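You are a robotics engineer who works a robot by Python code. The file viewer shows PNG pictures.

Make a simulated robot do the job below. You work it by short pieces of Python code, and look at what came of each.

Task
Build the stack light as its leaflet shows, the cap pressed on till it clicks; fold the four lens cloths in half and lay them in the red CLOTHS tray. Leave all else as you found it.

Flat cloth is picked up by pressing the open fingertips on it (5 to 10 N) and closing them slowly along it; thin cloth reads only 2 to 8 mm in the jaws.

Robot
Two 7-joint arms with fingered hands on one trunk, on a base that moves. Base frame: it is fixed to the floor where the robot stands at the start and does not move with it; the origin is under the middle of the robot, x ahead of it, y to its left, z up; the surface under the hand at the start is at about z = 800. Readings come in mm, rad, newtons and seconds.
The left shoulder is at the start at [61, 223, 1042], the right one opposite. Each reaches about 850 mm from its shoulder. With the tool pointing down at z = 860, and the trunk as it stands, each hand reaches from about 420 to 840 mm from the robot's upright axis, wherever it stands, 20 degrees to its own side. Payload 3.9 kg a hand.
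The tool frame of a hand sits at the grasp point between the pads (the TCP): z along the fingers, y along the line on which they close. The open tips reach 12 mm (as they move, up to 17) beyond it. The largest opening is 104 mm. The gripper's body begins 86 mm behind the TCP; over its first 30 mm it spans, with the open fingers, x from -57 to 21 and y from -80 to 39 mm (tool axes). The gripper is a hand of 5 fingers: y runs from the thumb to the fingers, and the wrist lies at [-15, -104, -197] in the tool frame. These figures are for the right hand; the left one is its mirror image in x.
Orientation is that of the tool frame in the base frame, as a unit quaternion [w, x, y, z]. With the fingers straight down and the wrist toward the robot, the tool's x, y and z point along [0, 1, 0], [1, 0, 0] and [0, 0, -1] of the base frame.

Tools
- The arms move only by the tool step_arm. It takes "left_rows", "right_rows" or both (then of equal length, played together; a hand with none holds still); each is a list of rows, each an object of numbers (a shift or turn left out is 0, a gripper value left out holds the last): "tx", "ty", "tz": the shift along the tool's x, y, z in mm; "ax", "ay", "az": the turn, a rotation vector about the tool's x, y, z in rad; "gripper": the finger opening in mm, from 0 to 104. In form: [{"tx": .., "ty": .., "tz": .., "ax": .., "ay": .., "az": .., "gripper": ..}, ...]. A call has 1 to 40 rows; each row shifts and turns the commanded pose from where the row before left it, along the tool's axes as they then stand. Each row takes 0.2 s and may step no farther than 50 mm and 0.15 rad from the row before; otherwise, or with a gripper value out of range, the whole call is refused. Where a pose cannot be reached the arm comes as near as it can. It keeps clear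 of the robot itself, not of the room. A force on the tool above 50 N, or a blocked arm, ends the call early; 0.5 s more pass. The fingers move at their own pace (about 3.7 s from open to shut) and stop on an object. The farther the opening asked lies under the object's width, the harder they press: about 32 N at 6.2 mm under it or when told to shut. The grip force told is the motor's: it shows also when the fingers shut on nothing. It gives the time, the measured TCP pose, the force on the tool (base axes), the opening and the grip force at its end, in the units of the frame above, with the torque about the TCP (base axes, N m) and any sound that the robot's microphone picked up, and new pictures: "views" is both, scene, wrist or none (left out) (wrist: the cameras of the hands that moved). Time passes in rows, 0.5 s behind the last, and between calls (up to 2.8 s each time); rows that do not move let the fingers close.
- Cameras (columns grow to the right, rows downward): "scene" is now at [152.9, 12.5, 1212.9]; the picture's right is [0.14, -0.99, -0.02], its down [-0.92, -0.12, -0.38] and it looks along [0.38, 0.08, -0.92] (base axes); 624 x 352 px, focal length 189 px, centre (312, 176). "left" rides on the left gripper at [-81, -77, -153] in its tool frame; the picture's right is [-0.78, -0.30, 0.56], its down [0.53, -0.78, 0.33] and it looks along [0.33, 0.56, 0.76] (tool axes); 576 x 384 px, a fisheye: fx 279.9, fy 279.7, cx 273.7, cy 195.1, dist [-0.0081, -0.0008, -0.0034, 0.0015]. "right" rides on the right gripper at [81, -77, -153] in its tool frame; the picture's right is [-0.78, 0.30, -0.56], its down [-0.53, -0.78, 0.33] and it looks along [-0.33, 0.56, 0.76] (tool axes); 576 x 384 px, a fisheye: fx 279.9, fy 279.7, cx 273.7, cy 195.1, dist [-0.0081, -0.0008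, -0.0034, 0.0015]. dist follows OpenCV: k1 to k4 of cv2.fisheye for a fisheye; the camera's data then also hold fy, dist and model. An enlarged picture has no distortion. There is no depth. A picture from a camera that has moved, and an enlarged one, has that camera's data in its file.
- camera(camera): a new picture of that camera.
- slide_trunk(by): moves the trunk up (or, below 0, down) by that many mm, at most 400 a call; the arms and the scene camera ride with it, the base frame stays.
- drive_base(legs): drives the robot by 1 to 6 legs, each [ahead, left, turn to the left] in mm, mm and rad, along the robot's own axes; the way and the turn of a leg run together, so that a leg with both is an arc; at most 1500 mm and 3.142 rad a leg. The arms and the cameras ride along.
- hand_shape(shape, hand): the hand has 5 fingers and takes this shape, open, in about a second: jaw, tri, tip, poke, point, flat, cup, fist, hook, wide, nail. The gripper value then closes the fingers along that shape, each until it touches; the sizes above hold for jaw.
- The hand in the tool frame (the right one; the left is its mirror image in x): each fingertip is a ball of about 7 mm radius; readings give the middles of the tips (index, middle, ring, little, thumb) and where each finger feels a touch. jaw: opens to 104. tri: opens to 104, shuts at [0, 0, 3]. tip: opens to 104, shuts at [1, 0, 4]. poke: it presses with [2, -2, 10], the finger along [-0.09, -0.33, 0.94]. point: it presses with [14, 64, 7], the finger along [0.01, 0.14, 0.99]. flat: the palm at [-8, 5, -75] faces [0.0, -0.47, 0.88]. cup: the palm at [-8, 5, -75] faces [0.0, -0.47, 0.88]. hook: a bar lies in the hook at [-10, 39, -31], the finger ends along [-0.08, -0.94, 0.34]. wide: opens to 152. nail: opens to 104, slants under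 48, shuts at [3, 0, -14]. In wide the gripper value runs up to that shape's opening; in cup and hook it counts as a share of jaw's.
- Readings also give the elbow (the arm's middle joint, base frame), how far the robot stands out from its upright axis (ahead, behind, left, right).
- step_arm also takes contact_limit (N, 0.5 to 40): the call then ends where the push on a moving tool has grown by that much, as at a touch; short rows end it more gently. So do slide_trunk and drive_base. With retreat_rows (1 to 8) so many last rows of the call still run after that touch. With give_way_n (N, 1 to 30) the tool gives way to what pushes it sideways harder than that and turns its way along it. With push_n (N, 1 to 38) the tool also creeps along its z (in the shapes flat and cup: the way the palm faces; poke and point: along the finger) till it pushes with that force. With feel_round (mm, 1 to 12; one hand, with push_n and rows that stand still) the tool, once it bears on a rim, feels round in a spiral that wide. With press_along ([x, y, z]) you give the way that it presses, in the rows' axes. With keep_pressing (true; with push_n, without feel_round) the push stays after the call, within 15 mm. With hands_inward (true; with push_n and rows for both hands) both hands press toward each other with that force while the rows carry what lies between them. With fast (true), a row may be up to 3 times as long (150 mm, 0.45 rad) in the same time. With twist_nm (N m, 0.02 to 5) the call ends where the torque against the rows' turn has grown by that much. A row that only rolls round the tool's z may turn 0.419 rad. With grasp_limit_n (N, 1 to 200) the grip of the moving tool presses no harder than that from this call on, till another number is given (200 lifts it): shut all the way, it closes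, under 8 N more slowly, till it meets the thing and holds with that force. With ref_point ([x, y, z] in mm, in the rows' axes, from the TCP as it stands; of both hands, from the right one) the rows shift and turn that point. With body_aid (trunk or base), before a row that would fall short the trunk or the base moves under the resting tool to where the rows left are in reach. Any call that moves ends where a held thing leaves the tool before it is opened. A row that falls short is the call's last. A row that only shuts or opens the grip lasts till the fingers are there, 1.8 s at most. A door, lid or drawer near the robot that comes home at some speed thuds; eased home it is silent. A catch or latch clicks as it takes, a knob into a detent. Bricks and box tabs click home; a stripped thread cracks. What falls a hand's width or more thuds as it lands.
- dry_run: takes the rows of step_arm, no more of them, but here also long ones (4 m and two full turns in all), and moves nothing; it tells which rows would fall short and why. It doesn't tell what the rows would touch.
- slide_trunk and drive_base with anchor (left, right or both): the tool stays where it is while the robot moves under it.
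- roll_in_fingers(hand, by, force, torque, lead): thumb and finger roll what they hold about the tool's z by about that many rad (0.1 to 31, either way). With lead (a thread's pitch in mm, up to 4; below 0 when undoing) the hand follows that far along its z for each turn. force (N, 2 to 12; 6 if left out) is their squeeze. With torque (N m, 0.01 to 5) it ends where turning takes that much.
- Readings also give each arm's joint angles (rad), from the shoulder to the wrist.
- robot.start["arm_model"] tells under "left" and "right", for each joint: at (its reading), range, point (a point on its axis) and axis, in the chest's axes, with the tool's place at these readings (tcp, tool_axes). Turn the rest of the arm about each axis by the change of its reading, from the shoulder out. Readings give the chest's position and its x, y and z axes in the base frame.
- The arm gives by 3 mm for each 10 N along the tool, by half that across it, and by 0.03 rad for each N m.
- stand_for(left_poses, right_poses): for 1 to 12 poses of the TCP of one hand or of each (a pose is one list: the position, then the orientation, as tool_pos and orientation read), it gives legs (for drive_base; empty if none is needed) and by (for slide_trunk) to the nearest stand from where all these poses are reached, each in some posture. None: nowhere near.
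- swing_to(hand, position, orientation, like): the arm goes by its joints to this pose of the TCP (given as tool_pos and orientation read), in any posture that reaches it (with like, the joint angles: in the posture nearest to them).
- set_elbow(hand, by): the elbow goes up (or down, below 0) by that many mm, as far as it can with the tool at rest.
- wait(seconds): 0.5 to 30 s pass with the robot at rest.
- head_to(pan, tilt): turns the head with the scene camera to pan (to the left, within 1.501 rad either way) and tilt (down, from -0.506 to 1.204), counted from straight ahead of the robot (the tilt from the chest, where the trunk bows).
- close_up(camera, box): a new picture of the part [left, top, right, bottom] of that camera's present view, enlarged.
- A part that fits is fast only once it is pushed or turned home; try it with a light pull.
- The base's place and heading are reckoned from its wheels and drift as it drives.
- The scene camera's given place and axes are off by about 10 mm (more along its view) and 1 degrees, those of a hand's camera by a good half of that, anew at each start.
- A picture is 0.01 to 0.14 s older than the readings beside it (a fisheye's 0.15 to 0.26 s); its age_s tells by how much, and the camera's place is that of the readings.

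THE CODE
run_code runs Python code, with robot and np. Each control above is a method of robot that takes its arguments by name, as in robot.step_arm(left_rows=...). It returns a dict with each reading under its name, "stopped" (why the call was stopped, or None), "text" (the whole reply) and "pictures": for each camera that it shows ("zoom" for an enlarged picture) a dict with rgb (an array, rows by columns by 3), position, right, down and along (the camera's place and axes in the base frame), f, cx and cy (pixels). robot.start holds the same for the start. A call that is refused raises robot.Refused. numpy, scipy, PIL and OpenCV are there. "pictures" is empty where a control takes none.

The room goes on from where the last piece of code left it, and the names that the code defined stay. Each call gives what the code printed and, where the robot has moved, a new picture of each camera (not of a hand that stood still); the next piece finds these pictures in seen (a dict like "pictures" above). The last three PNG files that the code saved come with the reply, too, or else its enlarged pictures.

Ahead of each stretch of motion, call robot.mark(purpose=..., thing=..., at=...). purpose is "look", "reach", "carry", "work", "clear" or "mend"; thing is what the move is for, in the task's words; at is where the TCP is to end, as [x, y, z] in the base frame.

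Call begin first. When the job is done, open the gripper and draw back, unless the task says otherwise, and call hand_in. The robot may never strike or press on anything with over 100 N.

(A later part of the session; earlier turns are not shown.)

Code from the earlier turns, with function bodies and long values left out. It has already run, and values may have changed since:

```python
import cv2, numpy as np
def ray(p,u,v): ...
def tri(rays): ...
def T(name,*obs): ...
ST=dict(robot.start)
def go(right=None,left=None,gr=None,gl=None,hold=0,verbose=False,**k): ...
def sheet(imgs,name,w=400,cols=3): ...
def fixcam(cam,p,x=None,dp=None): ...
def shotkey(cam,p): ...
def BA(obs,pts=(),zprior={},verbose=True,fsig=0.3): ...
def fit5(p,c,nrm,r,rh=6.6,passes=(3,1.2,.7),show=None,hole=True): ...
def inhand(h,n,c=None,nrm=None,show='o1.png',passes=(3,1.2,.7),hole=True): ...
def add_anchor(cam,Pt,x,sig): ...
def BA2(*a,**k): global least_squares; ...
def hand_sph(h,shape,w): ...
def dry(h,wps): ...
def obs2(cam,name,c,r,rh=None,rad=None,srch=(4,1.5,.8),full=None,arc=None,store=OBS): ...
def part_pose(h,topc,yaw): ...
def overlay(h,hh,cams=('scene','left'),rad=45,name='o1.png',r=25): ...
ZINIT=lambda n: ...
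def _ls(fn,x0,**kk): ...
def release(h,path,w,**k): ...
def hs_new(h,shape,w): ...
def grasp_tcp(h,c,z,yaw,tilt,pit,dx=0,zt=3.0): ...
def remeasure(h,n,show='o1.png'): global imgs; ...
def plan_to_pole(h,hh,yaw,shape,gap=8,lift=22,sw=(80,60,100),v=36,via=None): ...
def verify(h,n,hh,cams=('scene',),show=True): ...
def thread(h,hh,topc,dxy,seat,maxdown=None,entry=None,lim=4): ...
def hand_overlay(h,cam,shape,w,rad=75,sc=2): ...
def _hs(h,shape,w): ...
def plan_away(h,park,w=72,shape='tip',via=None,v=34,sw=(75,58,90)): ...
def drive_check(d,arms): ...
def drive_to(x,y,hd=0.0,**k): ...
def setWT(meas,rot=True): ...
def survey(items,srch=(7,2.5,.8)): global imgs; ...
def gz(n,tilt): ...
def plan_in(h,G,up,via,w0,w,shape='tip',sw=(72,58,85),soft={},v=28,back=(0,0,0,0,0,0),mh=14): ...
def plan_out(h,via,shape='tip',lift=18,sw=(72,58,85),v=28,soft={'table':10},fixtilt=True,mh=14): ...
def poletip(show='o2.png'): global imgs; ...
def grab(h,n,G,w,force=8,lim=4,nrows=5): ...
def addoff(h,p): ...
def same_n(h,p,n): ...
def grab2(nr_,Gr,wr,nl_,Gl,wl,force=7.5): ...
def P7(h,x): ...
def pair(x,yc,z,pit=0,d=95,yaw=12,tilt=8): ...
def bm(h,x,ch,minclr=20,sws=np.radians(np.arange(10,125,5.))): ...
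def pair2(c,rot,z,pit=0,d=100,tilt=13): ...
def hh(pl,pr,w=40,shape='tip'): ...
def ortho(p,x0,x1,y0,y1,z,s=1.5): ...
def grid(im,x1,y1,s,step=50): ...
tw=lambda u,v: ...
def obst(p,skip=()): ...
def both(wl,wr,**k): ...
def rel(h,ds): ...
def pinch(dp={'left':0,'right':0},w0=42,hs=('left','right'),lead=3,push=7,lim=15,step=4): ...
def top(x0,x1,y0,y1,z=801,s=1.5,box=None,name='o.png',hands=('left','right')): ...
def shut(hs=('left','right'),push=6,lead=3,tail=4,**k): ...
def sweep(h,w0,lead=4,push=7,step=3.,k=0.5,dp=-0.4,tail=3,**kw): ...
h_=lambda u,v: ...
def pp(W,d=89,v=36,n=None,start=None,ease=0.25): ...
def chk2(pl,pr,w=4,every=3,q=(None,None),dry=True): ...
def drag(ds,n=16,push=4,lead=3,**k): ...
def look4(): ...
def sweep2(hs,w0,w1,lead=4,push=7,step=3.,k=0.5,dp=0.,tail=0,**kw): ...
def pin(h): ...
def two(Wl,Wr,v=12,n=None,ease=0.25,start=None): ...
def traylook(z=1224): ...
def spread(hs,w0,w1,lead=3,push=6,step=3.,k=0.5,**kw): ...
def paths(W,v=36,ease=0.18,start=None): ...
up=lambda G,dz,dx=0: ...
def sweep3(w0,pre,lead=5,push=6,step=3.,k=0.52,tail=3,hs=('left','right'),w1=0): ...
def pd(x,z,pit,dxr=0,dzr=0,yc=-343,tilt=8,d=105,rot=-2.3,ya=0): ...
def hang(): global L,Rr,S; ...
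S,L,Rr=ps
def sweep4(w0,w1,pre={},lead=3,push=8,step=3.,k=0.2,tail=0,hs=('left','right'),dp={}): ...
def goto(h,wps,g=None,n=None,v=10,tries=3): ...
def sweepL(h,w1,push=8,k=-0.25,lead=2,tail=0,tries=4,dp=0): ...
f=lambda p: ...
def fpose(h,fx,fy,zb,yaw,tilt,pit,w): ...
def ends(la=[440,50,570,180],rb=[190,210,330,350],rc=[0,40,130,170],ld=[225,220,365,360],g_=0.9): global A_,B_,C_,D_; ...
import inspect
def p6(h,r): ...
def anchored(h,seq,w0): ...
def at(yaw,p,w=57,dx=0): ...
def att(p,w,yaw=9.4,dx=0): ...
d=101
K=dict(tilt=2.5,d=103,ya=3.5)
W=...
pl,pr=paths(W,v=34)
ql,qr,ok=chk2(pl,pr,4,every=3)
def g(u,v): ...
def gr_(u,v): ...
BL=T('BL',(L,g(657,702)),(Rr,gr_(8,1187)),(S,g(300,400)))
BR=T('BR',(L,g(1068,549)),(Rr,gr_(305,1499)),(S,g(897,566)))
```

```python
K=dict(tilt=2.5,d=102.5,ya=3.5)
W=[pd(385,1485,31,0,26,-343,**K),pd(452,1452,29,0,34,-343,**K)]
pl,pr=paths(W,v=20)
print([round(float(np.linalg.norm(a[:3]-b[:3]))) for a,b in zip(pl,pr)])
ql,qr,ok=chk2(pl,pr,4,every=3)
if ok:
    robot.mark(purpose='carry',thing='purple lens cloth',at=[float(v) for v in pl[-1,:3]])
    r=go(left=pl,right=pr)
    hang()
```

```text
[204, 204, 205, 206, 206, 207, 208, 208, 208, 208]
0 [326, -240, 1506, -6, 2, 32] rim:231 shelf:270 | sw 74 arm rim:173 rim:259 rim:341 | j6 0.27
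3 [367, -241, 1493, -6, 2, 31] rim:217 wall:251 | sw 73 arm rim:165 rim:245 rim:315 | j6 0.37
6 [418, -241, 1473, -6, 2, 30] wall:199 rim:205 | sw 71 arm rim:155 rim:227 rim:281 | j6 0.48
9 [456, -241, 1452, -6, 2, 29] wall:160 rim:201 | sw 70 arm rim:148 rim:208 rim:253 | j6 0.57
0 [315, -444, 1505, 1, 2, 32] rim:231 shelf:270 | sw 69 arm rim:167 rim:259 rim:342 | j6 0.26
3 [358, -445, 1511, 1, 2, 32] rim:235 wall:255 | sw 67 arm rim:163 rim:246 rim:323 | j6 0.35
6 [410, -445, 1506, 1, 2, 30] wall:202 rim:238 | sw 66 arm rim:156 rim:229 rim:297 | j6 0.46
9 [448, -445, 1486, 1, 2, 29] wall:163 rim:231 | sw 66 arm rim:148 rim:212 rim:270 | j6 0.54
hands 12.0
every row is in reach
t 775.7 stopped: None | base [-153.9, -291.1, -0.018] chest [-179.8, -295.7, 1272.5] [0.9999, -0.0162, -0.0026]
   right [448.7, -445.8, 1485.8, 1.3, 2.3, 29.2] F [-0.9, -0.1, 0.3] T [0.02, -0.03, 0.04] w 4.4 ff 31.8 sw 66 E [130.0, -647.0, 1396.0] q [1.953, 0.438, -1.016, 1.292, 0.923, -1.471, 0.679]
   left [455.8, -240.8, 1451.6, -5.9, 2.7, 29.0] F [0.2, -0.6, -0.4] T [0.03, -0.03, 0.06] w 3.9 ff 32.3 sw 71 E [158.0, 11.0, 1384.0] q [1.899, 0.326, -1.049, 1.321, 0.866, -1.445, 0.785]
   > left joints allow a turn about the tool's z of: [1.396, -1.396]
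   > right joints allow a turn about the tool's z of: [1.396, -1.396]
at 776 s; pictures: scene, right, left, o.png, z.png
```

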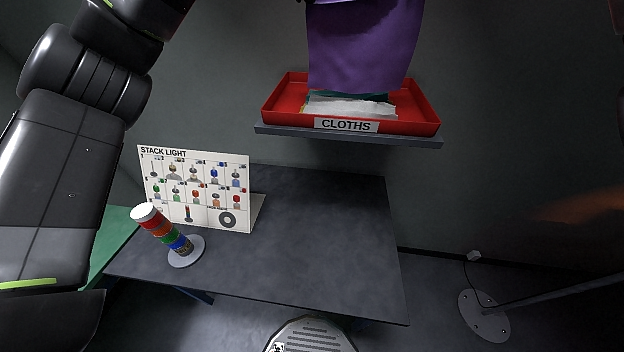

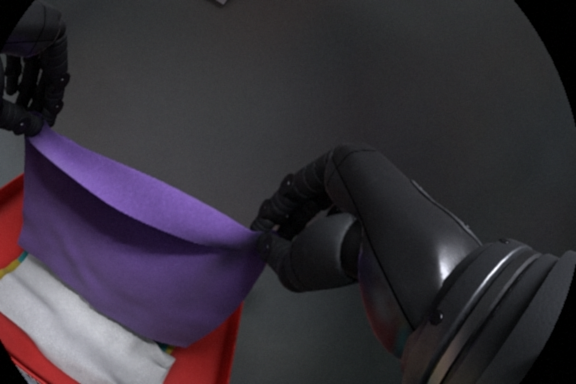

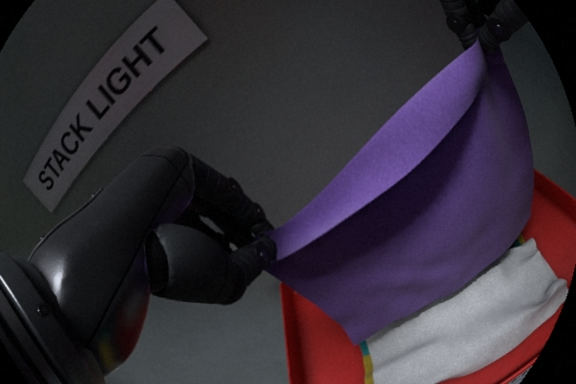

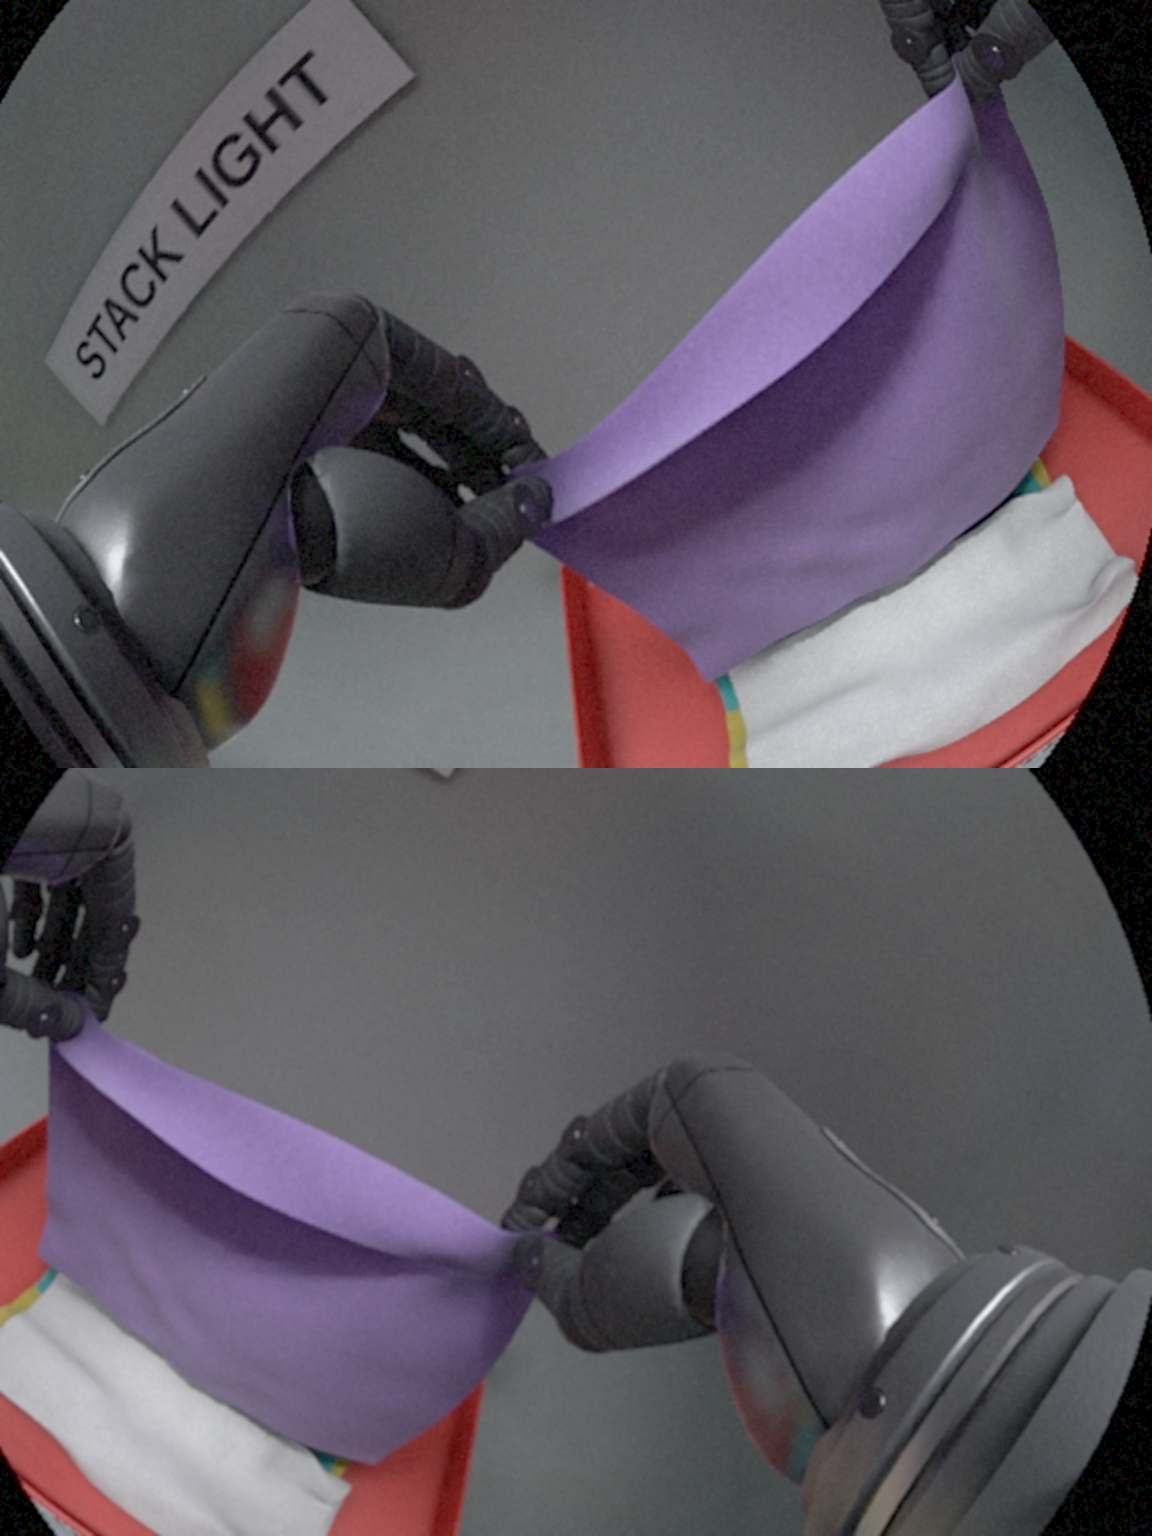

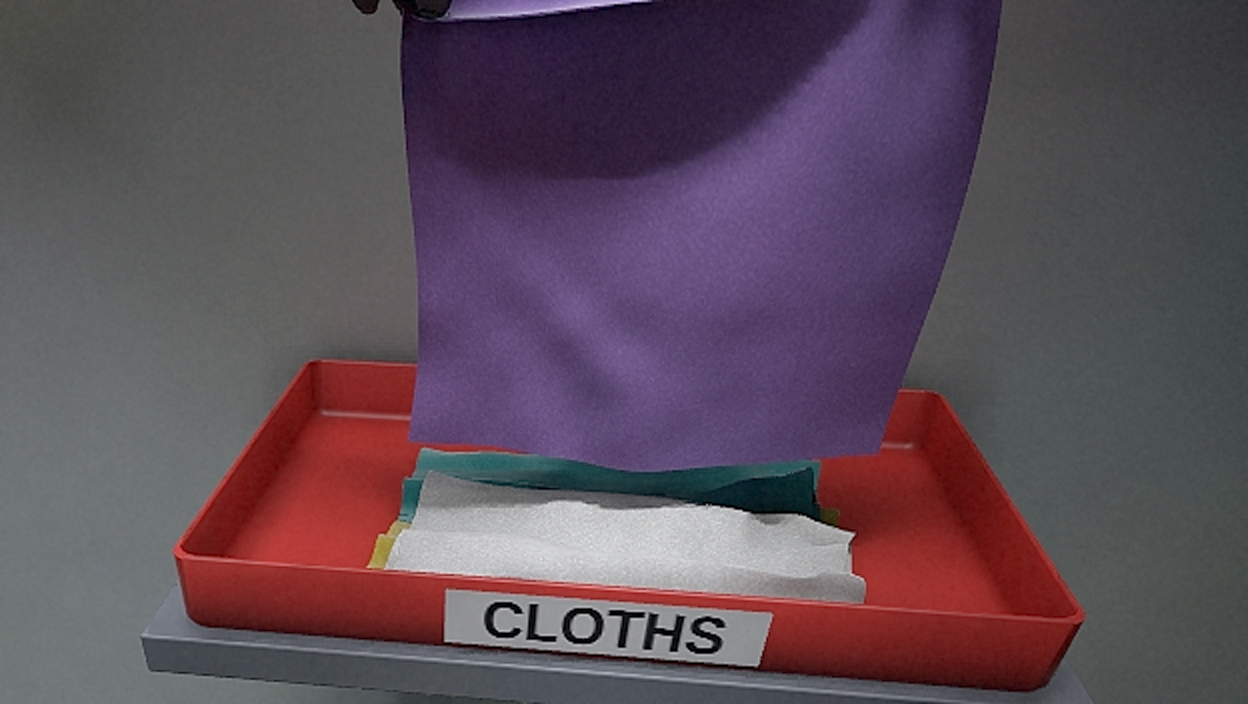

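```python
g=lambda u,v:((u+.5)/2-.5,(v+.5)/2-.5)
gr_=lambda u,v:g(u,v-768)
BL=T('BL',(L,g(708,682)),(Rr,gr_(39,1256)),(S,g(410,441)))
BR=T('BR',(L,g(1059,425)),(Rr,gr_(377,1464)),(S,g(881,453)))
print(pin('left').round(),pin('right').round(),np.linalg.norm(BL-pin('left')),np.linalg.norm(BR-pin('right')),np.linalg.norm(BL-BR))
T('white far right',(L,g(1067,475)),(Rr,gr_(352,1485)),(S,g(853,533)))
T('yellow far right',(L,g(1037,460)),(Rr,gr_(348,1466)),(S,g(838,511)))
# bottom edge mid: intersect scene ray with the edge seen from the left camera
def cross(pA,uvA,pB,ptsB):
    best=None
    for a,b in zip(ptsB[:-1],ptsB[1:]):
        for t in np.linspace(0,1,20):
            uv=(1-t)*np.array(a)+t*np.array(b); P,e=tri([ray(pA,*uvA),ray(pB,*uv)])
            if best is None or np.sum(e)<best[1]: best=(P,np.sum(e))
    return best[0].round(),round(best[1],1)
edgeL=[g(*p) for p in[(708,682),(770,648),(850,607),(905,580),(950,540),(1000,500),(1059,425)]]
for uv in[(500,447),(570,458),(640,470),(720,469),(800,460)]: print(cross(S,g(*uv),L,edgeL))
print(ST['left_wrist_force'],ST['right_wrist_force'])
```

```text
BL [ 467. -230. 1274.] [1.5 1.5 0.1]
BR [ 466. -478. 1277.] [1.6 1.3 0.9]
[ 461. -241. 1453.] [ 455. -446. 1488.] 180.2798891119462 213.2255600414921 247.85551872126106
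white far right [ 461. -477. 1237.] [1.5 1.2 0.9]
yellow far right [ 477. -470. 1241.] [3.9 3.8 0.3]
(array([ 470., -279., 1272.]), np.float64(0.4))
(array([ 468., -317., 1268.]), np.float64(0.4))
(array([ 464., -356., 1265.]), np.float64(0.3))
(array([ 465., -398., 1266.]), np.float64(0.4))
(array([ 464., -437., 1273.]), np.float64(1.0))
[0.2, -0.6, -0.4] [-0.9, -0.1, 0.3]
at 776 s; pictures: none, as the robot has not moved
```

```python
K=dict(tilt=2.5,d=102.5,ya=3.5)
W=[pd(456,1422,29,0,32,-343,**K),pd(476,1406,30,0,32,-344,**K),pd(504,1388,30,0,32,-345,**K),pd(542,1342,30,0,32,-346,**K),pd(580,1300,28,0,32,-347,**K)]
pl,pr=paths(W,v=14)
ql,qr,ok=chk2(pl,pr,4,every=4)
if ok:
    robot.mark(purpose='work',thing='purple lens cloth',at=[float(v) for v in pl[-1,:3]])
    r=go(left=pl,right=pr)
    hang()
```

```text
0 [456, -241, 1452, -6, 3, 29] wall:160 rim:200 | sw 70 arm rim:148 rim:208 rim:253 | j6 0.57
4 [461, -241, 1421, -6, 2, 29] wall:155 rim:174 | sw 71 arm shelf:140 rim:189 rim:231 | j6 0.59
8 [503, -242, 1392, -6, 2, 30] wall:114 rim:149 | sw 71 arm rim:120 rim:158 rim:192 | j6 0.72
12 [537, -243, 1354, -6, 2, 30] wall:80 rim:117 | sw 70 arm rim:93 rim:123 rim:153 | j2 0.70
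16 [570, -244, 1316, -6, 2, 29] wall:46 rim:66 | sw 70 arm rim:67 rim:90 rim:116 | j2 0.65
19 [584, -245, 1300, -6, 2, 28] wall:31 rim:45 | sw 69 arm rim:57 rim:78 rim:102 | j2 0.62
0 [449, -446, 1486, 1, 2, 29] wall:162 rim:231 | sw 66 arm rim:146 rim:211 rim:269 | j6 0.54
4 [452, -445, 1453, 1, 2, 29] wall:158 rim:200 | sw 67 arm rim:137 rim:202 rim:249 | j6 0.56
8 [495, -447, 1424, 1, 2, 30] wall:117 rim:173 | sw 67 arm shelf:127 rim:171 rim:213 | j6 0.68
12 [528, -448, 1386, 1, 2, 30] wall:83 rim:140 | sw 67 arm rim:103 rim:140 rim:175 | j6 0.79
16 [561, -449, 1348, 1, 2, 29] wall:49 rim:92 | sw 67 arm rim:78 rim:108 rim:139 | j2 0.78
19 [576, -449, 1332, 1, 2, 28] wall:34 rim:72 | sw 67 arm rim:69 rim:96 rim:125 | j2 0.75
hands 20.0
every row is in reach
t 784.0 stopped: None | base [-153.9, -291.1, -0.018] chest [-178.7, -295.7, 1271.6] [0.9999, -0.0162, -0.0035]
   right [574.8, -449.2, 1331.3, 0.9, 2.5, 27.9] F [-0.9, -0.4, 0.1] T [0.06, -0.04, 0.08] w 4.4 ff 31.8 sw 66 E [162.0, -622.0, 1316.0] q [1.684, 0.356, -1.091, 1.044, 0.78, -1.098, 0.632]
   left [583.7, -243.5, 1299.7, -5.6, 2.5, 28.0] F [0.0, -0.6, -0.7] T [0.02, -0.08, 0.05] w 3.9 ff 32.4 sw 69 E [183.0, -23.0, 1308.0] q [1.658, 0.223, -1.15, 0.991, 0.724, -1.044, 0.717]
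   > left joints allow a turn about the tool's z of: [0.873, -1.047]
   > right joints allow a turn about the tool's z of: [1.047, -0.873]
at 784 s; pictures: scene, right, left, o.png, z.png
```

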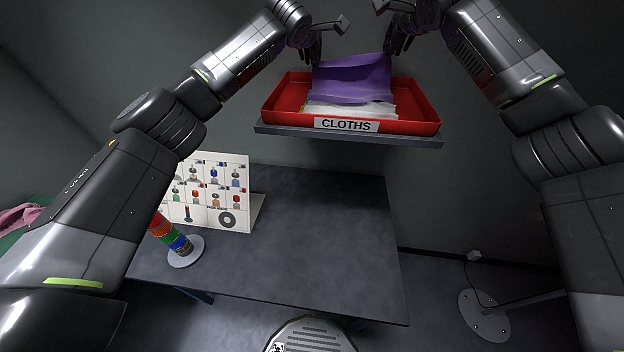

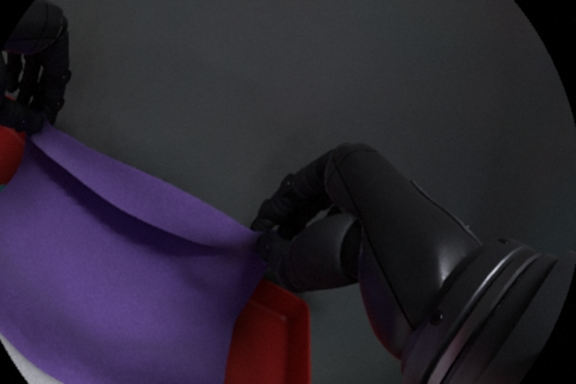

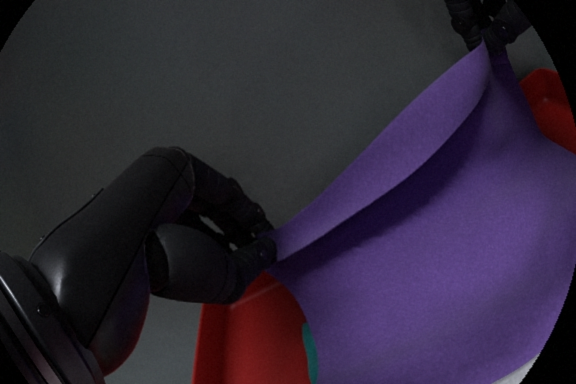

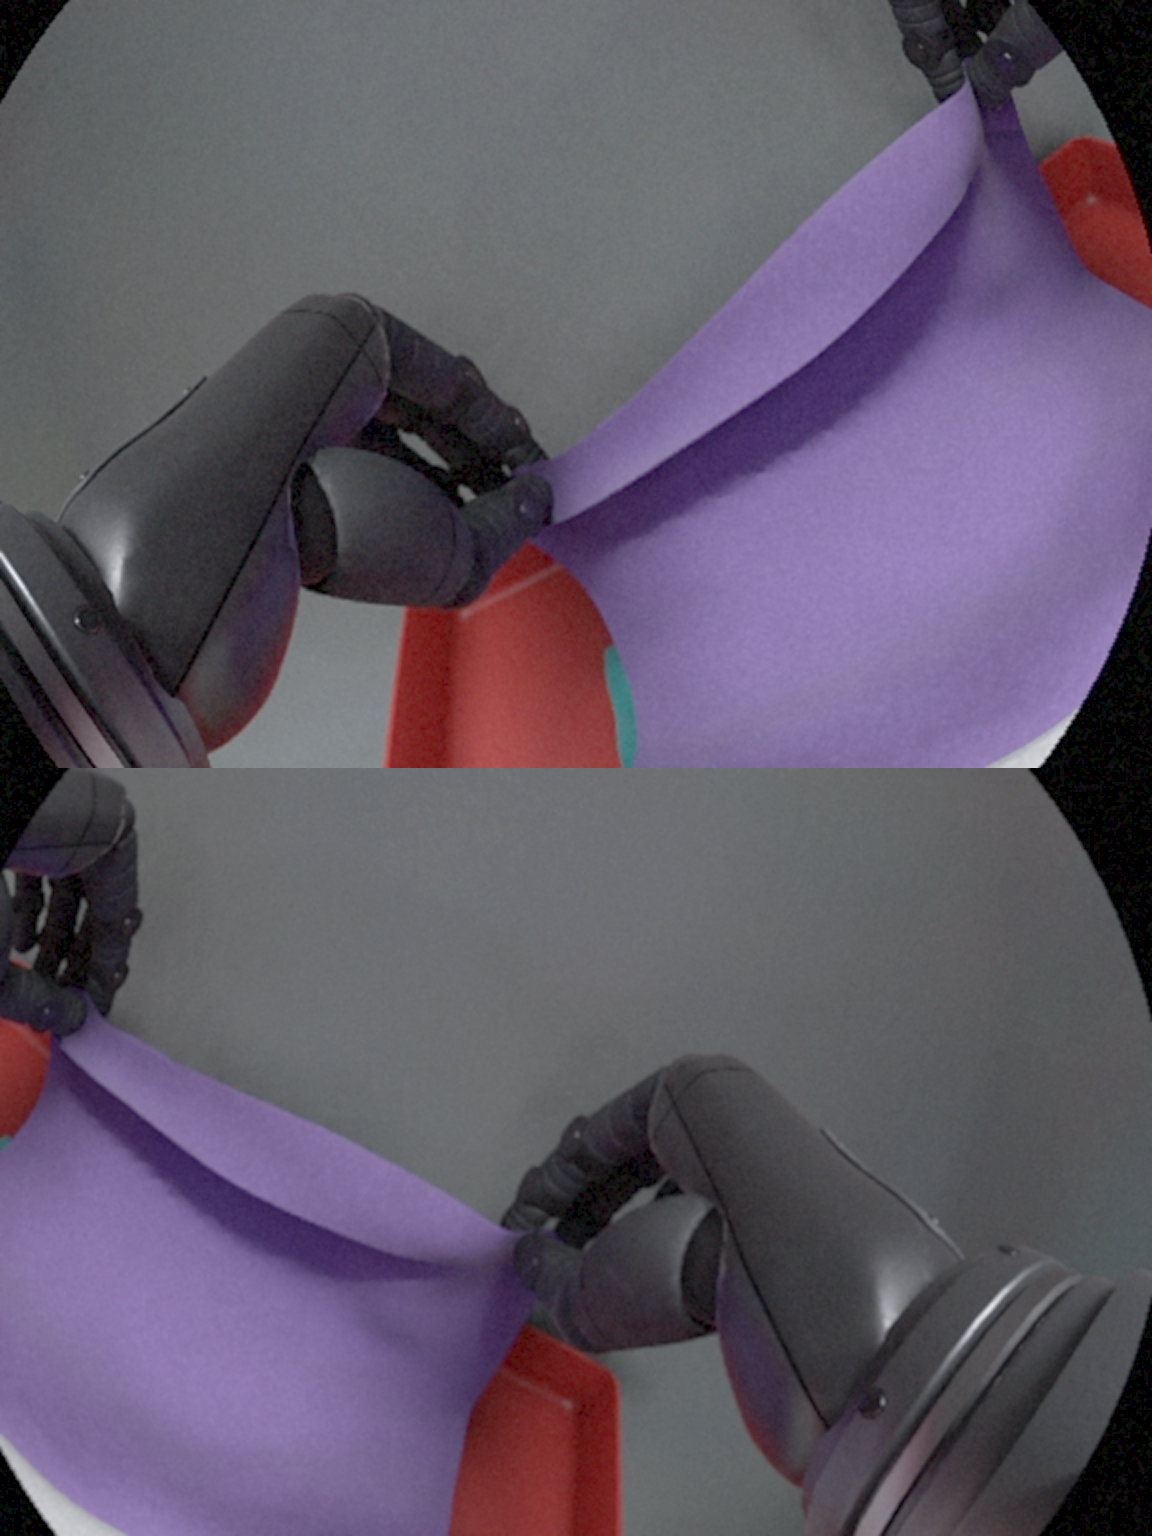

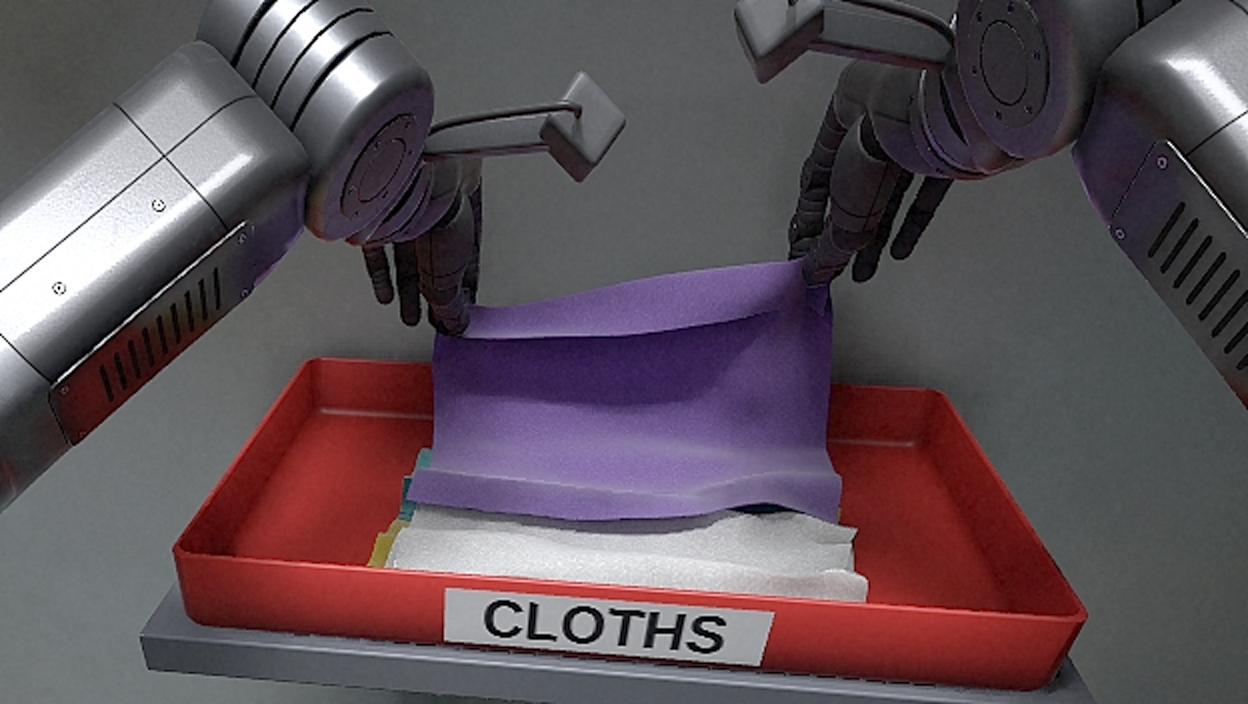

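```python
def onz(p,uv,z):
    o,dv=ray(p,*uv); return (o+dv*(z-o[2])/dv[2]).round()
def ony(p,uv,y):
    o,dv=ray(p,*uv); return (o+dv*(y-o[1])/dv[1]).round()
for nm,uv in[('BL',(408,501)),('BR',(838,523)),('crestL',(418,470)),('crestR',(840,474))]:
    print(nm,[onz(S,g(*uv),z).tolist() for z in(1232,1240,1248,1256)])
edgeL=[g(*p) for p in[(985,767),(1030,742),(1075,710)]]
edgeR=[gr_(*p) for p in[(0,1437),(40,1480),(80,1512),(130,1535)]]
for uv in[(560,517),(600,520),(640,520),(680,517)]: print(cross(S,g(*uv),L,edgeL),cross(S,g(*uv),Rr,edgeR))
# side profiles
sideL=[g(*p) for p in[(530,540),(565,568),(595,600),(615,640),(630,700),(637,767)]]
sideR=[gr_(*p) for p in[(535,1300),(515,1345),(475,1400),(462,1450),(450,1535)]]
print('left side',[ony(L,uv,-229).tolist() for uv in sideL]); print('right side',[ony(Rr,uv,-478).tolist() for uv in sideR])
```

```text
BL [[484.0, -227.0, 1232.0], [466.0, -229.0, 1240.0], [448.0, -231.0, 1248.0], [430.0, -233.0, 1256.0]]
BR [[481.0, -473.0, 1232.0], [463.0, -467.0, 1240.0], [445.0, -461.0, 1248.0], [428.0, -455.0, 1256.0]]
crestL [[528.0, -228.0, 1232.0], [509.0, -230.0, 1240.0], [490.0, -232.0, 1248.0], [470.0, -234.0, 1256.0]]
crestR [[550.0, -488.0, 1232.0], [530.0, -481.0, 1240.0], [509.0, -475.0, 1248.0], [489.0, -468.0, 1256.0]]
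(array([ 460., -320., 1238.]), np.float64(10.8)) (array([ 462., -316., 1237.]), np.float64(1.6))
(array([ 459., -337., 1238.]), np.float64(0.3)) (array([ 457., -337., 1238.]), np.float64(0.3))
(array([ 457., -356., 1239.]), np.float64(6.0)) (array([ 457., -359., 1239.]), np.float64(0.1))
(array([ 457., -367., 1239.]), np.float64(27.3)) (array([ 457., -375., 1243.]), np.float64(10.3))
left side [[594.0, -229.0, 1277.0], [596.0, -229.0, 1254.0], [591.0, -229.0, 1234.0], [576.0, -229.0, 1223.0], [547.0, -229.0, 1222.0], [516.0, -229.0, 1228.0]]
right side [[606.0, -478.0, 1290.0], [588.0, -478.0, 1277.0], [574.0, -478.0, 1247.0], [549.0, -478.0, 1242.0], [508.0, -478.0, 1242.0]]
at 784 s; pictures: none, as the robot has not moved
```

```python
def P2(xl,zl,xr,zr,pit,yl=-244.,yr=-449.,pr_=None):
    return {'left':np.array([xl,yl,zl,-5.8,2.5,pit]),'right':np.array([xr,yr,zr,1.2,2.5,pit if pr_ is None else pr_])}
W=[P2(588,1283,581,1310,28,-245,-450),P2(583,1267,574,1288,27,-245,-450),P2(557,1262,539,1280,24,-243.5,-448.5),P2(530,1262,503,1280,19,-242.5,-447)]
pl,pr=paths(W,v=10)
print([round(float(np.linalg.norm(a[:3]-b[:3]))) for a,b in zip(pl,pr)])
ql,qr,ok=chk2(pl,pr,4,every=2)
if ok:
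    robot.mark(purpose='work',thing='purple lens cloth',at=[float(v) for v in pl[-1,:3]])
    r=go(left=pl,right=pr)
    hang()
```

```text
[208, 208, 208, 207, 207, 206, 206, 206, 206, 206, 207, 207, 207, 207, 207, 207]
0 [584, -244, 1300, -6, 2, 28] wall:31 rim:45 | sw 69 arm rim:56 rim:77 rim:102 | j2 0.62
2 [586, -244, 1293, -6, 2, 28] wall:28 rim:38 | sw 69 arm rim:51 rim:72 rim:95 | j2 0.62
4 [588, -245, 1279, -6, 2, 28] wall:27 rim:28 | sw 69 arm rim:42 rim:63 rim:85 | j2 0.63
6 [583, -245, 1267, -6, 2, 27] rim:28 wall:31 | sw 70 arm rim:37 rim:56 rim:78 | j2 0.64
8 [572, -244, 1263, -6, 2, 26] shelf:28 rim:37 | sw 70 arm rim:38 rim:58 rim:81 | j2 0.66
10 [557, -243, 1262, -6, 2, 24] shelf:27 rim:50 | sw 70 arm rim:43 rim:63 rim:85 | j2 0.69
12 [543, -243, 1262, -6, 2, 22] shelf:27 rim:57 | sw 70 arm rim:48 rim:70 rim:93 | j2 0.70
14 [532, -243, 1262, -6, 2, 19] shelf:27 rim:57 | sw 70 arm rim:53 rim:76 rim:99 | j2 0.71
15 [530, -242, 1262, -6, 2, 19] shelf:28 rim:57 | sw 70 arm rim:54 rim:77 rim:101 | j2 0.71
0 [575, -449, 1331, 1, 3, 28] wall:35 rim:72 | sw 66 arm rim:67 rim:95 rim:124 | j2 0.75
2 [579, -450, 1323, 1, 3, 28] wall:31 rim:62 | sw 66 arm rim:62 rim:88 rim:117 | j2 0.75
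4 [581, -450, 1305, 1, 2, 28] wall:29 rim:46 | sw 66 arm rim:52 rim:75 rim:103 | j2 0.76
6 [574, -450, 1288, 1, 2, 27] wall:35 rim:38 | sw 67 arm rim:42 rim:66 rim:93 | j2 0.79
8 [559, -449, 1282, 1, 2, 26] shelf:47 rim:48 | sw 67 arm rim:43 rim:69 rim:95 | j2 0.82
10 [539, -448, 1280, 1, 2, 24] shelf:45 rim:58 | sw 68 arm rim:49 rim:75 rim:101 | j6 0.82
12 [521, -448, 1280, 1, 2, 22] shelf:45 rim:58 | sw 68 arm rim:56 rim:83 rim:110 | j6 0.76
14 [506, -447, 1280, 1, 2, 19] shelf:45 rim:58 | sw 68 arm rim:63 rim:91 rim:118 | j6 0.70
15 [503, -447, 1280, 1, 2, 19] shelf:46 rim:58 | sw 68 arm rim:64 rim:92 rim:119 | j6 0.69
hands 15.0
every row is in reach
t 790.7 stopped: None | base [-153.9, -291.1, -0.018] chest [-179.2, -295.7, 1274.1] [0.9999, -0.0162, -0.003]
   right [503.1, -446.6, 1280.5, 1.3, 2.5, 18.8] F [-1.1, -0.5, -0.3] T [0.06, -0.09, 0.06] w 4.4 ff 32.4 sw 68 E [148.0, -663.0, 1293.0] q [1.602, 0.492, -1.089, 1.379, 0.841, -1.321, 0.756]
   left [529.6, -242.3, 1261.9, -5.8, 2.4, 18.8] F [0.0, -0.4, -1.2] T [0.0, -0.12, 0.04] w 3.9 ff 31.3 sw 69 E [180.0, 2.0, 1293.0] q [1.602, 0.302, -1.131, 1.211, 0.787, -1.251, 0.768]
   > left joints allow a turn about the tool's z of: [1.222, -1.222]
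   > right joints allow a turn about the tool's z of: [1.571, -1.396]
at 791 s; pictures: scene, right, left, o.png, z.png
```

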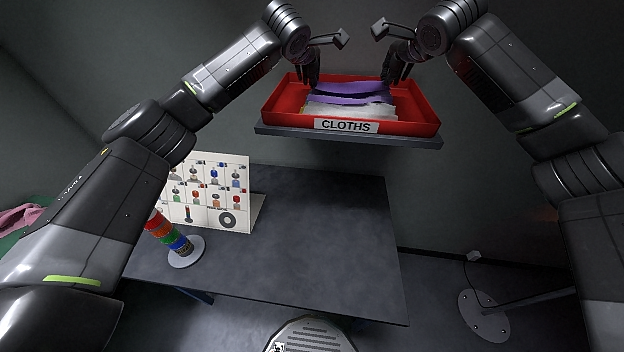

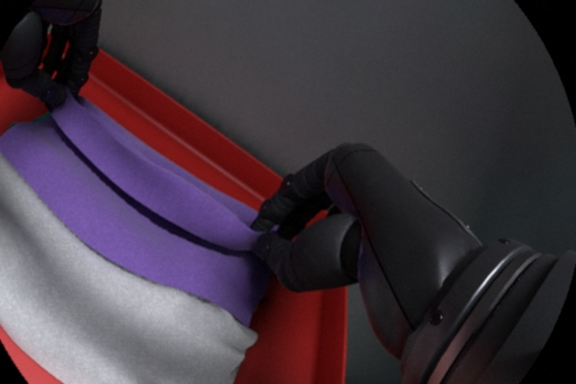

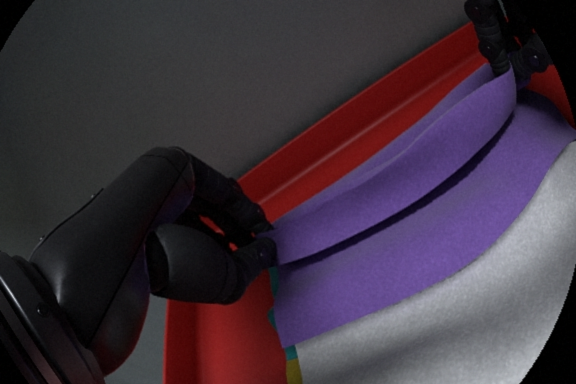

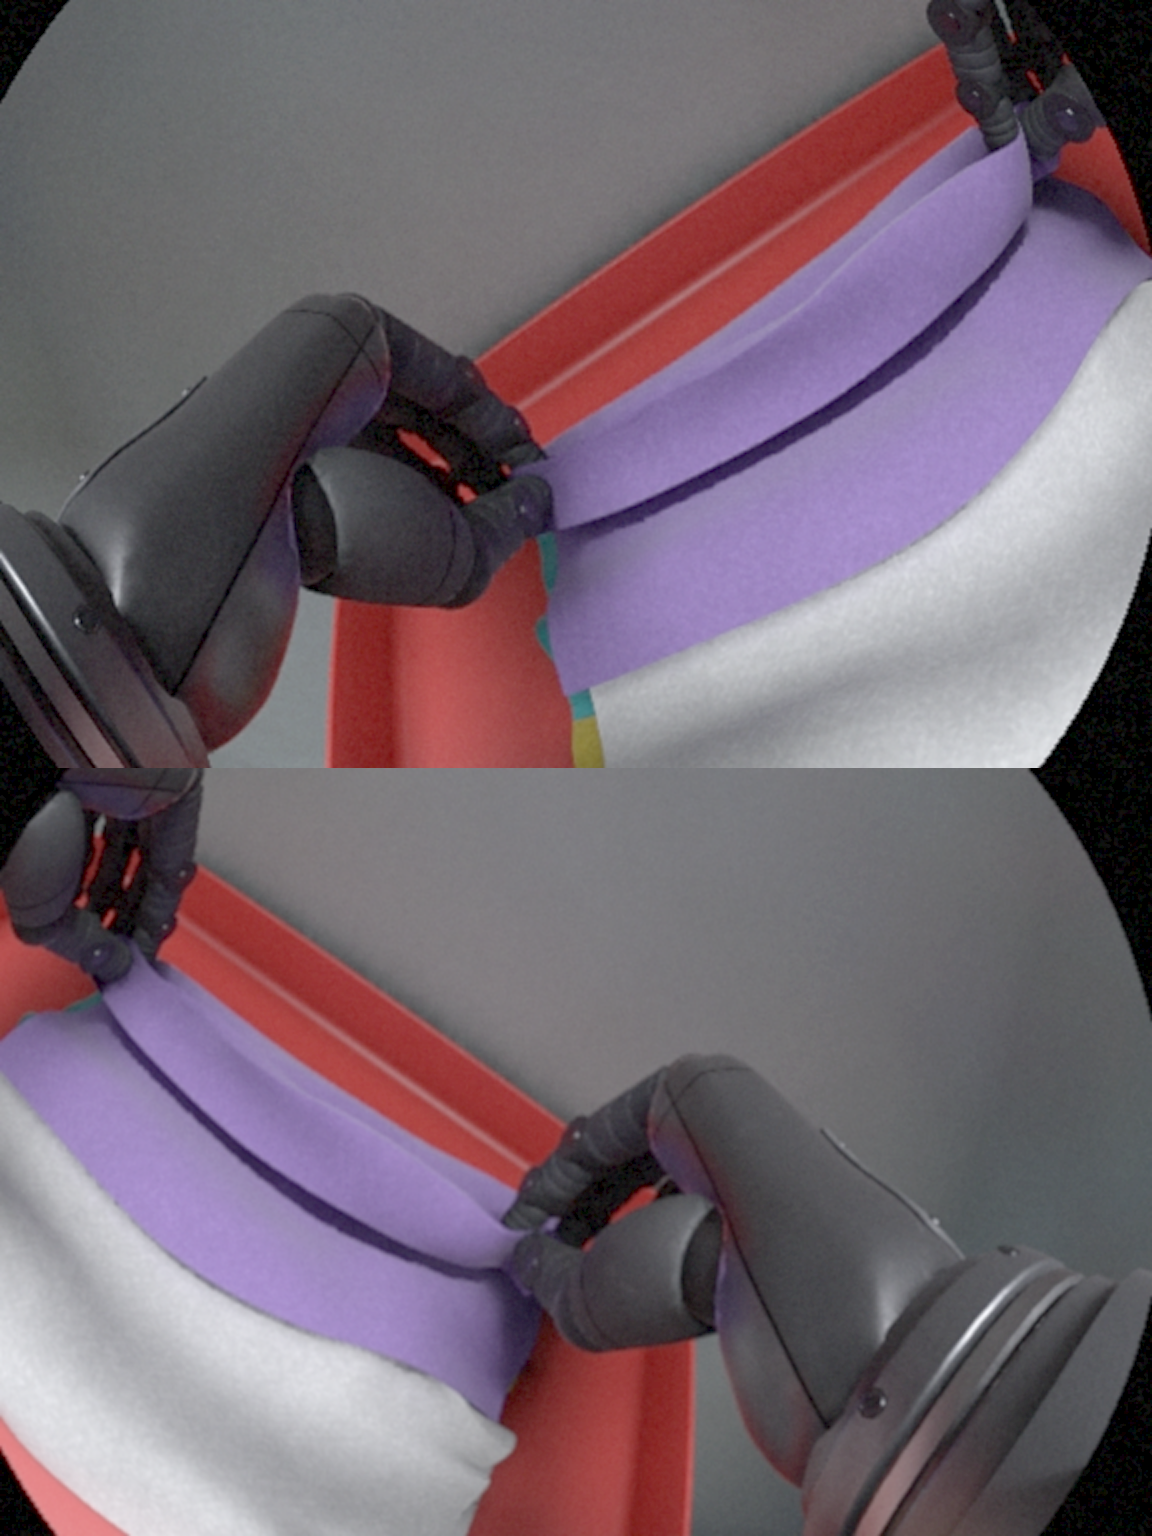

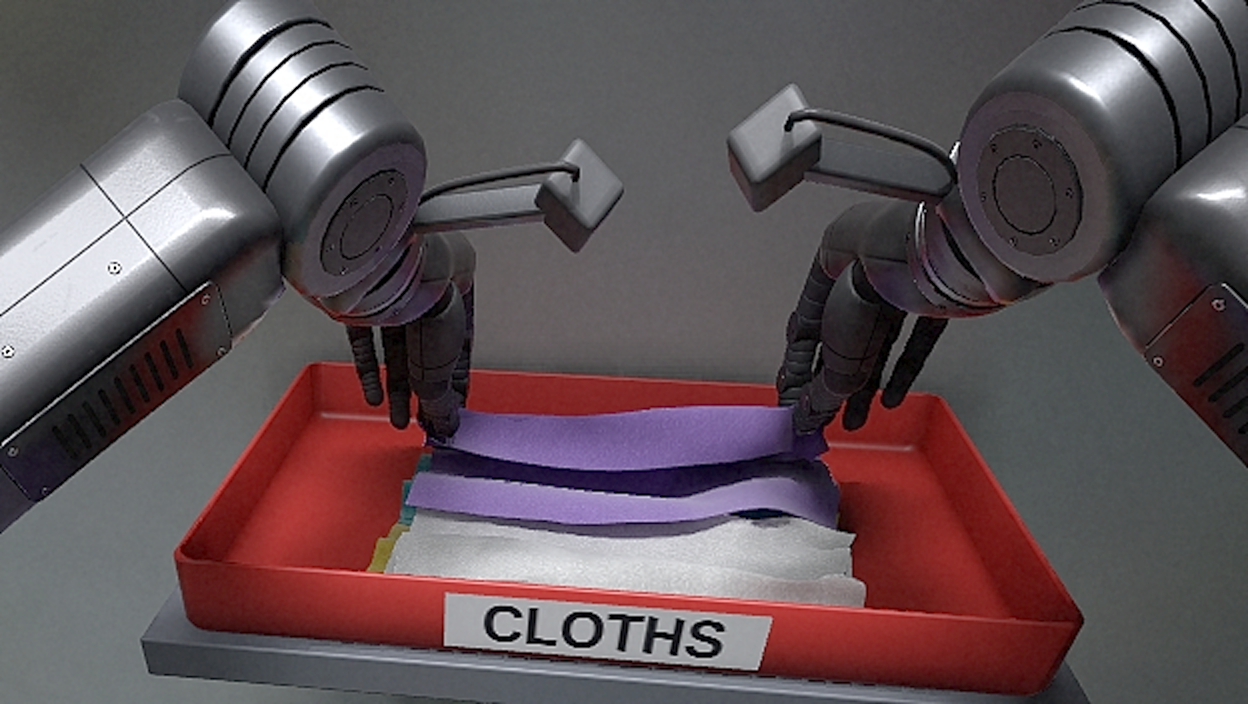

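```python
T('BL',(L,g(567,696)),(S,g(407,505)))
T('BR',(Rr,gr_(499,1425)),(S,g(836,528)))
T('TR corner',(L,g(1058,168)),(S,g(828,451)))
hemL=[g(*p) for p in[(560,531),(640,503),(720,462),(800,413),(880,354),(950,292),(1000,246),(1028,210)]]
hemR=[gr_(*p) for p in[(105,1003),(140,1048),(200,1110),(260,1164),(330,1212),(400,1251),(460,1269),(505,1266)]]
print('hem');
for uv in[(470,452),(520,462),(580,469),(640,470),(700,463),(750,456),(785,448)]: print(cross(S,g(*uv),L,hemL),cross(S,g(*uv),Rr,hemR))
eL=[g(*p) for p in[(567,696),(680,654),(780,610),(880,562),(960,506),(1030,436),(1090,348),(1130,290)]]
eR=[gr_(*p) for p in[(0,1075),(60,1148),(130,1217),(200,1276),(300,1328),(400,1362),(460,1392),(499,1425)]]
print('edge')
for uv in[(470,511),(520,516),(580,523),(640,524),(700,519),(750,509),(790,510)]: print(cross(S,g(*uv),L,eL),cross(S,g(*uv),Rr,eR))
print('crest')
cL=[g(*p) for p in[(550,460),(620,417),(700,378),(780,322),(840,270),(900,215),(980,160),(1020,135)]]
for uv in[(480,410),(560,414),(620,412),(700,406),(770,408)]: print(cross(S,g(*uv),L,cL))
print('fold',[onz(L,g(*uv),1238).tolist() for uv in[(560,440),(650,383),(760,300),(860,220),(970,130)]],[onz(Rr,gr_(*uv),1238).tolist() for uv in[(165,963),(250,1033),(340,1095),(420,1145),(515,1188)]])
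print(pin('left').round(),pin('right').round())
ps=traylook(1245)
```

```text
BL [ 472. -227. 1238.] [0.3 0.3]
BR [ 460. -467. 1241.] [0.6 0.6]
TR corner [ 510. -463. 1261.] [2.8 2.8]
hem
(array([ 518., -261., 1251.]), np.float64(0.2)) (array([ 518., -260., 1251.]), np.float64(0.2))
(array([ 513., -291., 1248.]), np.float64(0.3)) (array([ 513., -291., 1248.]), np.float64(0.1))
(array([ 511., -326., 1247.]), np.float64(0.2)) (array([ 507., -326., 1248.]), np.float64(0.3))
(array([ 508., -361., 1249.]), np.float64(0.6)) (array([ 500., -359., 1252.]), np.float64(0.7))
(array([ 504., -394., 1256.]), np.float64(0.0)) (array([ 494., -392., 1259.]), np.float64(0.6))
(array([ 501., -420., 1262.]), np.float64(0.2)) (array([ 495., -418., 1264.]), np.float64(0.2))
(array([ 506., -436., 1262.]), np.float64(8.7)) (array([ 505., -439., 1265.]), np.float64(0.0))
edge
(array([ 469., -264., 1238.]), np.float64(0.7)) (array([ 467., -264., 1238.]), np.float64(0.1))
(array([ 465., -293., 1237.]), np.float64(0.2)) (array([ 463., -293., 1238.]), np.float64(0.6))
(array([ 460., -326., 1237.]), np.float64(0.2)) (array([ 461., -326., 1237.]), np.float64(0.4))
(array([ 459., -360., 1239.]), np.float64(0.0)) (array([ 458., -359., 1240.]), np.float64(0.7))
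(array([ 461., -392., 1242.]), np.float64(0.0)) (array([ 459., -391., 1243.]), np.float64(0.4))
(array([ 462., -418., 1248.]), np.float64(0.4)) (array([ 461., -418., 1249.]), np.float64(0.3))
(array([ 464., -439., 1247.]), np.float64(1.7)) (array([ 462., -440., 1249.]), np.float64(0.5))
crest
(array([ 531., -265., 1270.]), np.float64(0.0))
(array([ 520., -312., 1274.]), np.float64(0.1))
(array([ 516., -345., 1278.]), np.float64(0.0))
(array([ 513., -389., 1284.]), np.float64(0.5))
(array([ 507., -426., 1286.]), np.float64(0.0))
fold [[575.0, -251.0, 1238.0], [572.0, -295.0, 1238.0], [574.0, -350.0, 1238.0], [576.0, -406.0, 1238.0], [579.0, -487.0, 1238.0]] [[576.0, -241.0, 1238.0], [570.0, -303.0, 1238.0], [570.0, -356.0, 1238.0], [571.0, -399.0, 1238.0], [582.0, -451.0, 1238.0]]
[ 535. -243. 1263.] [ 509. -447. 1282.]
at 795 s; pictures: z.png, o.png
```

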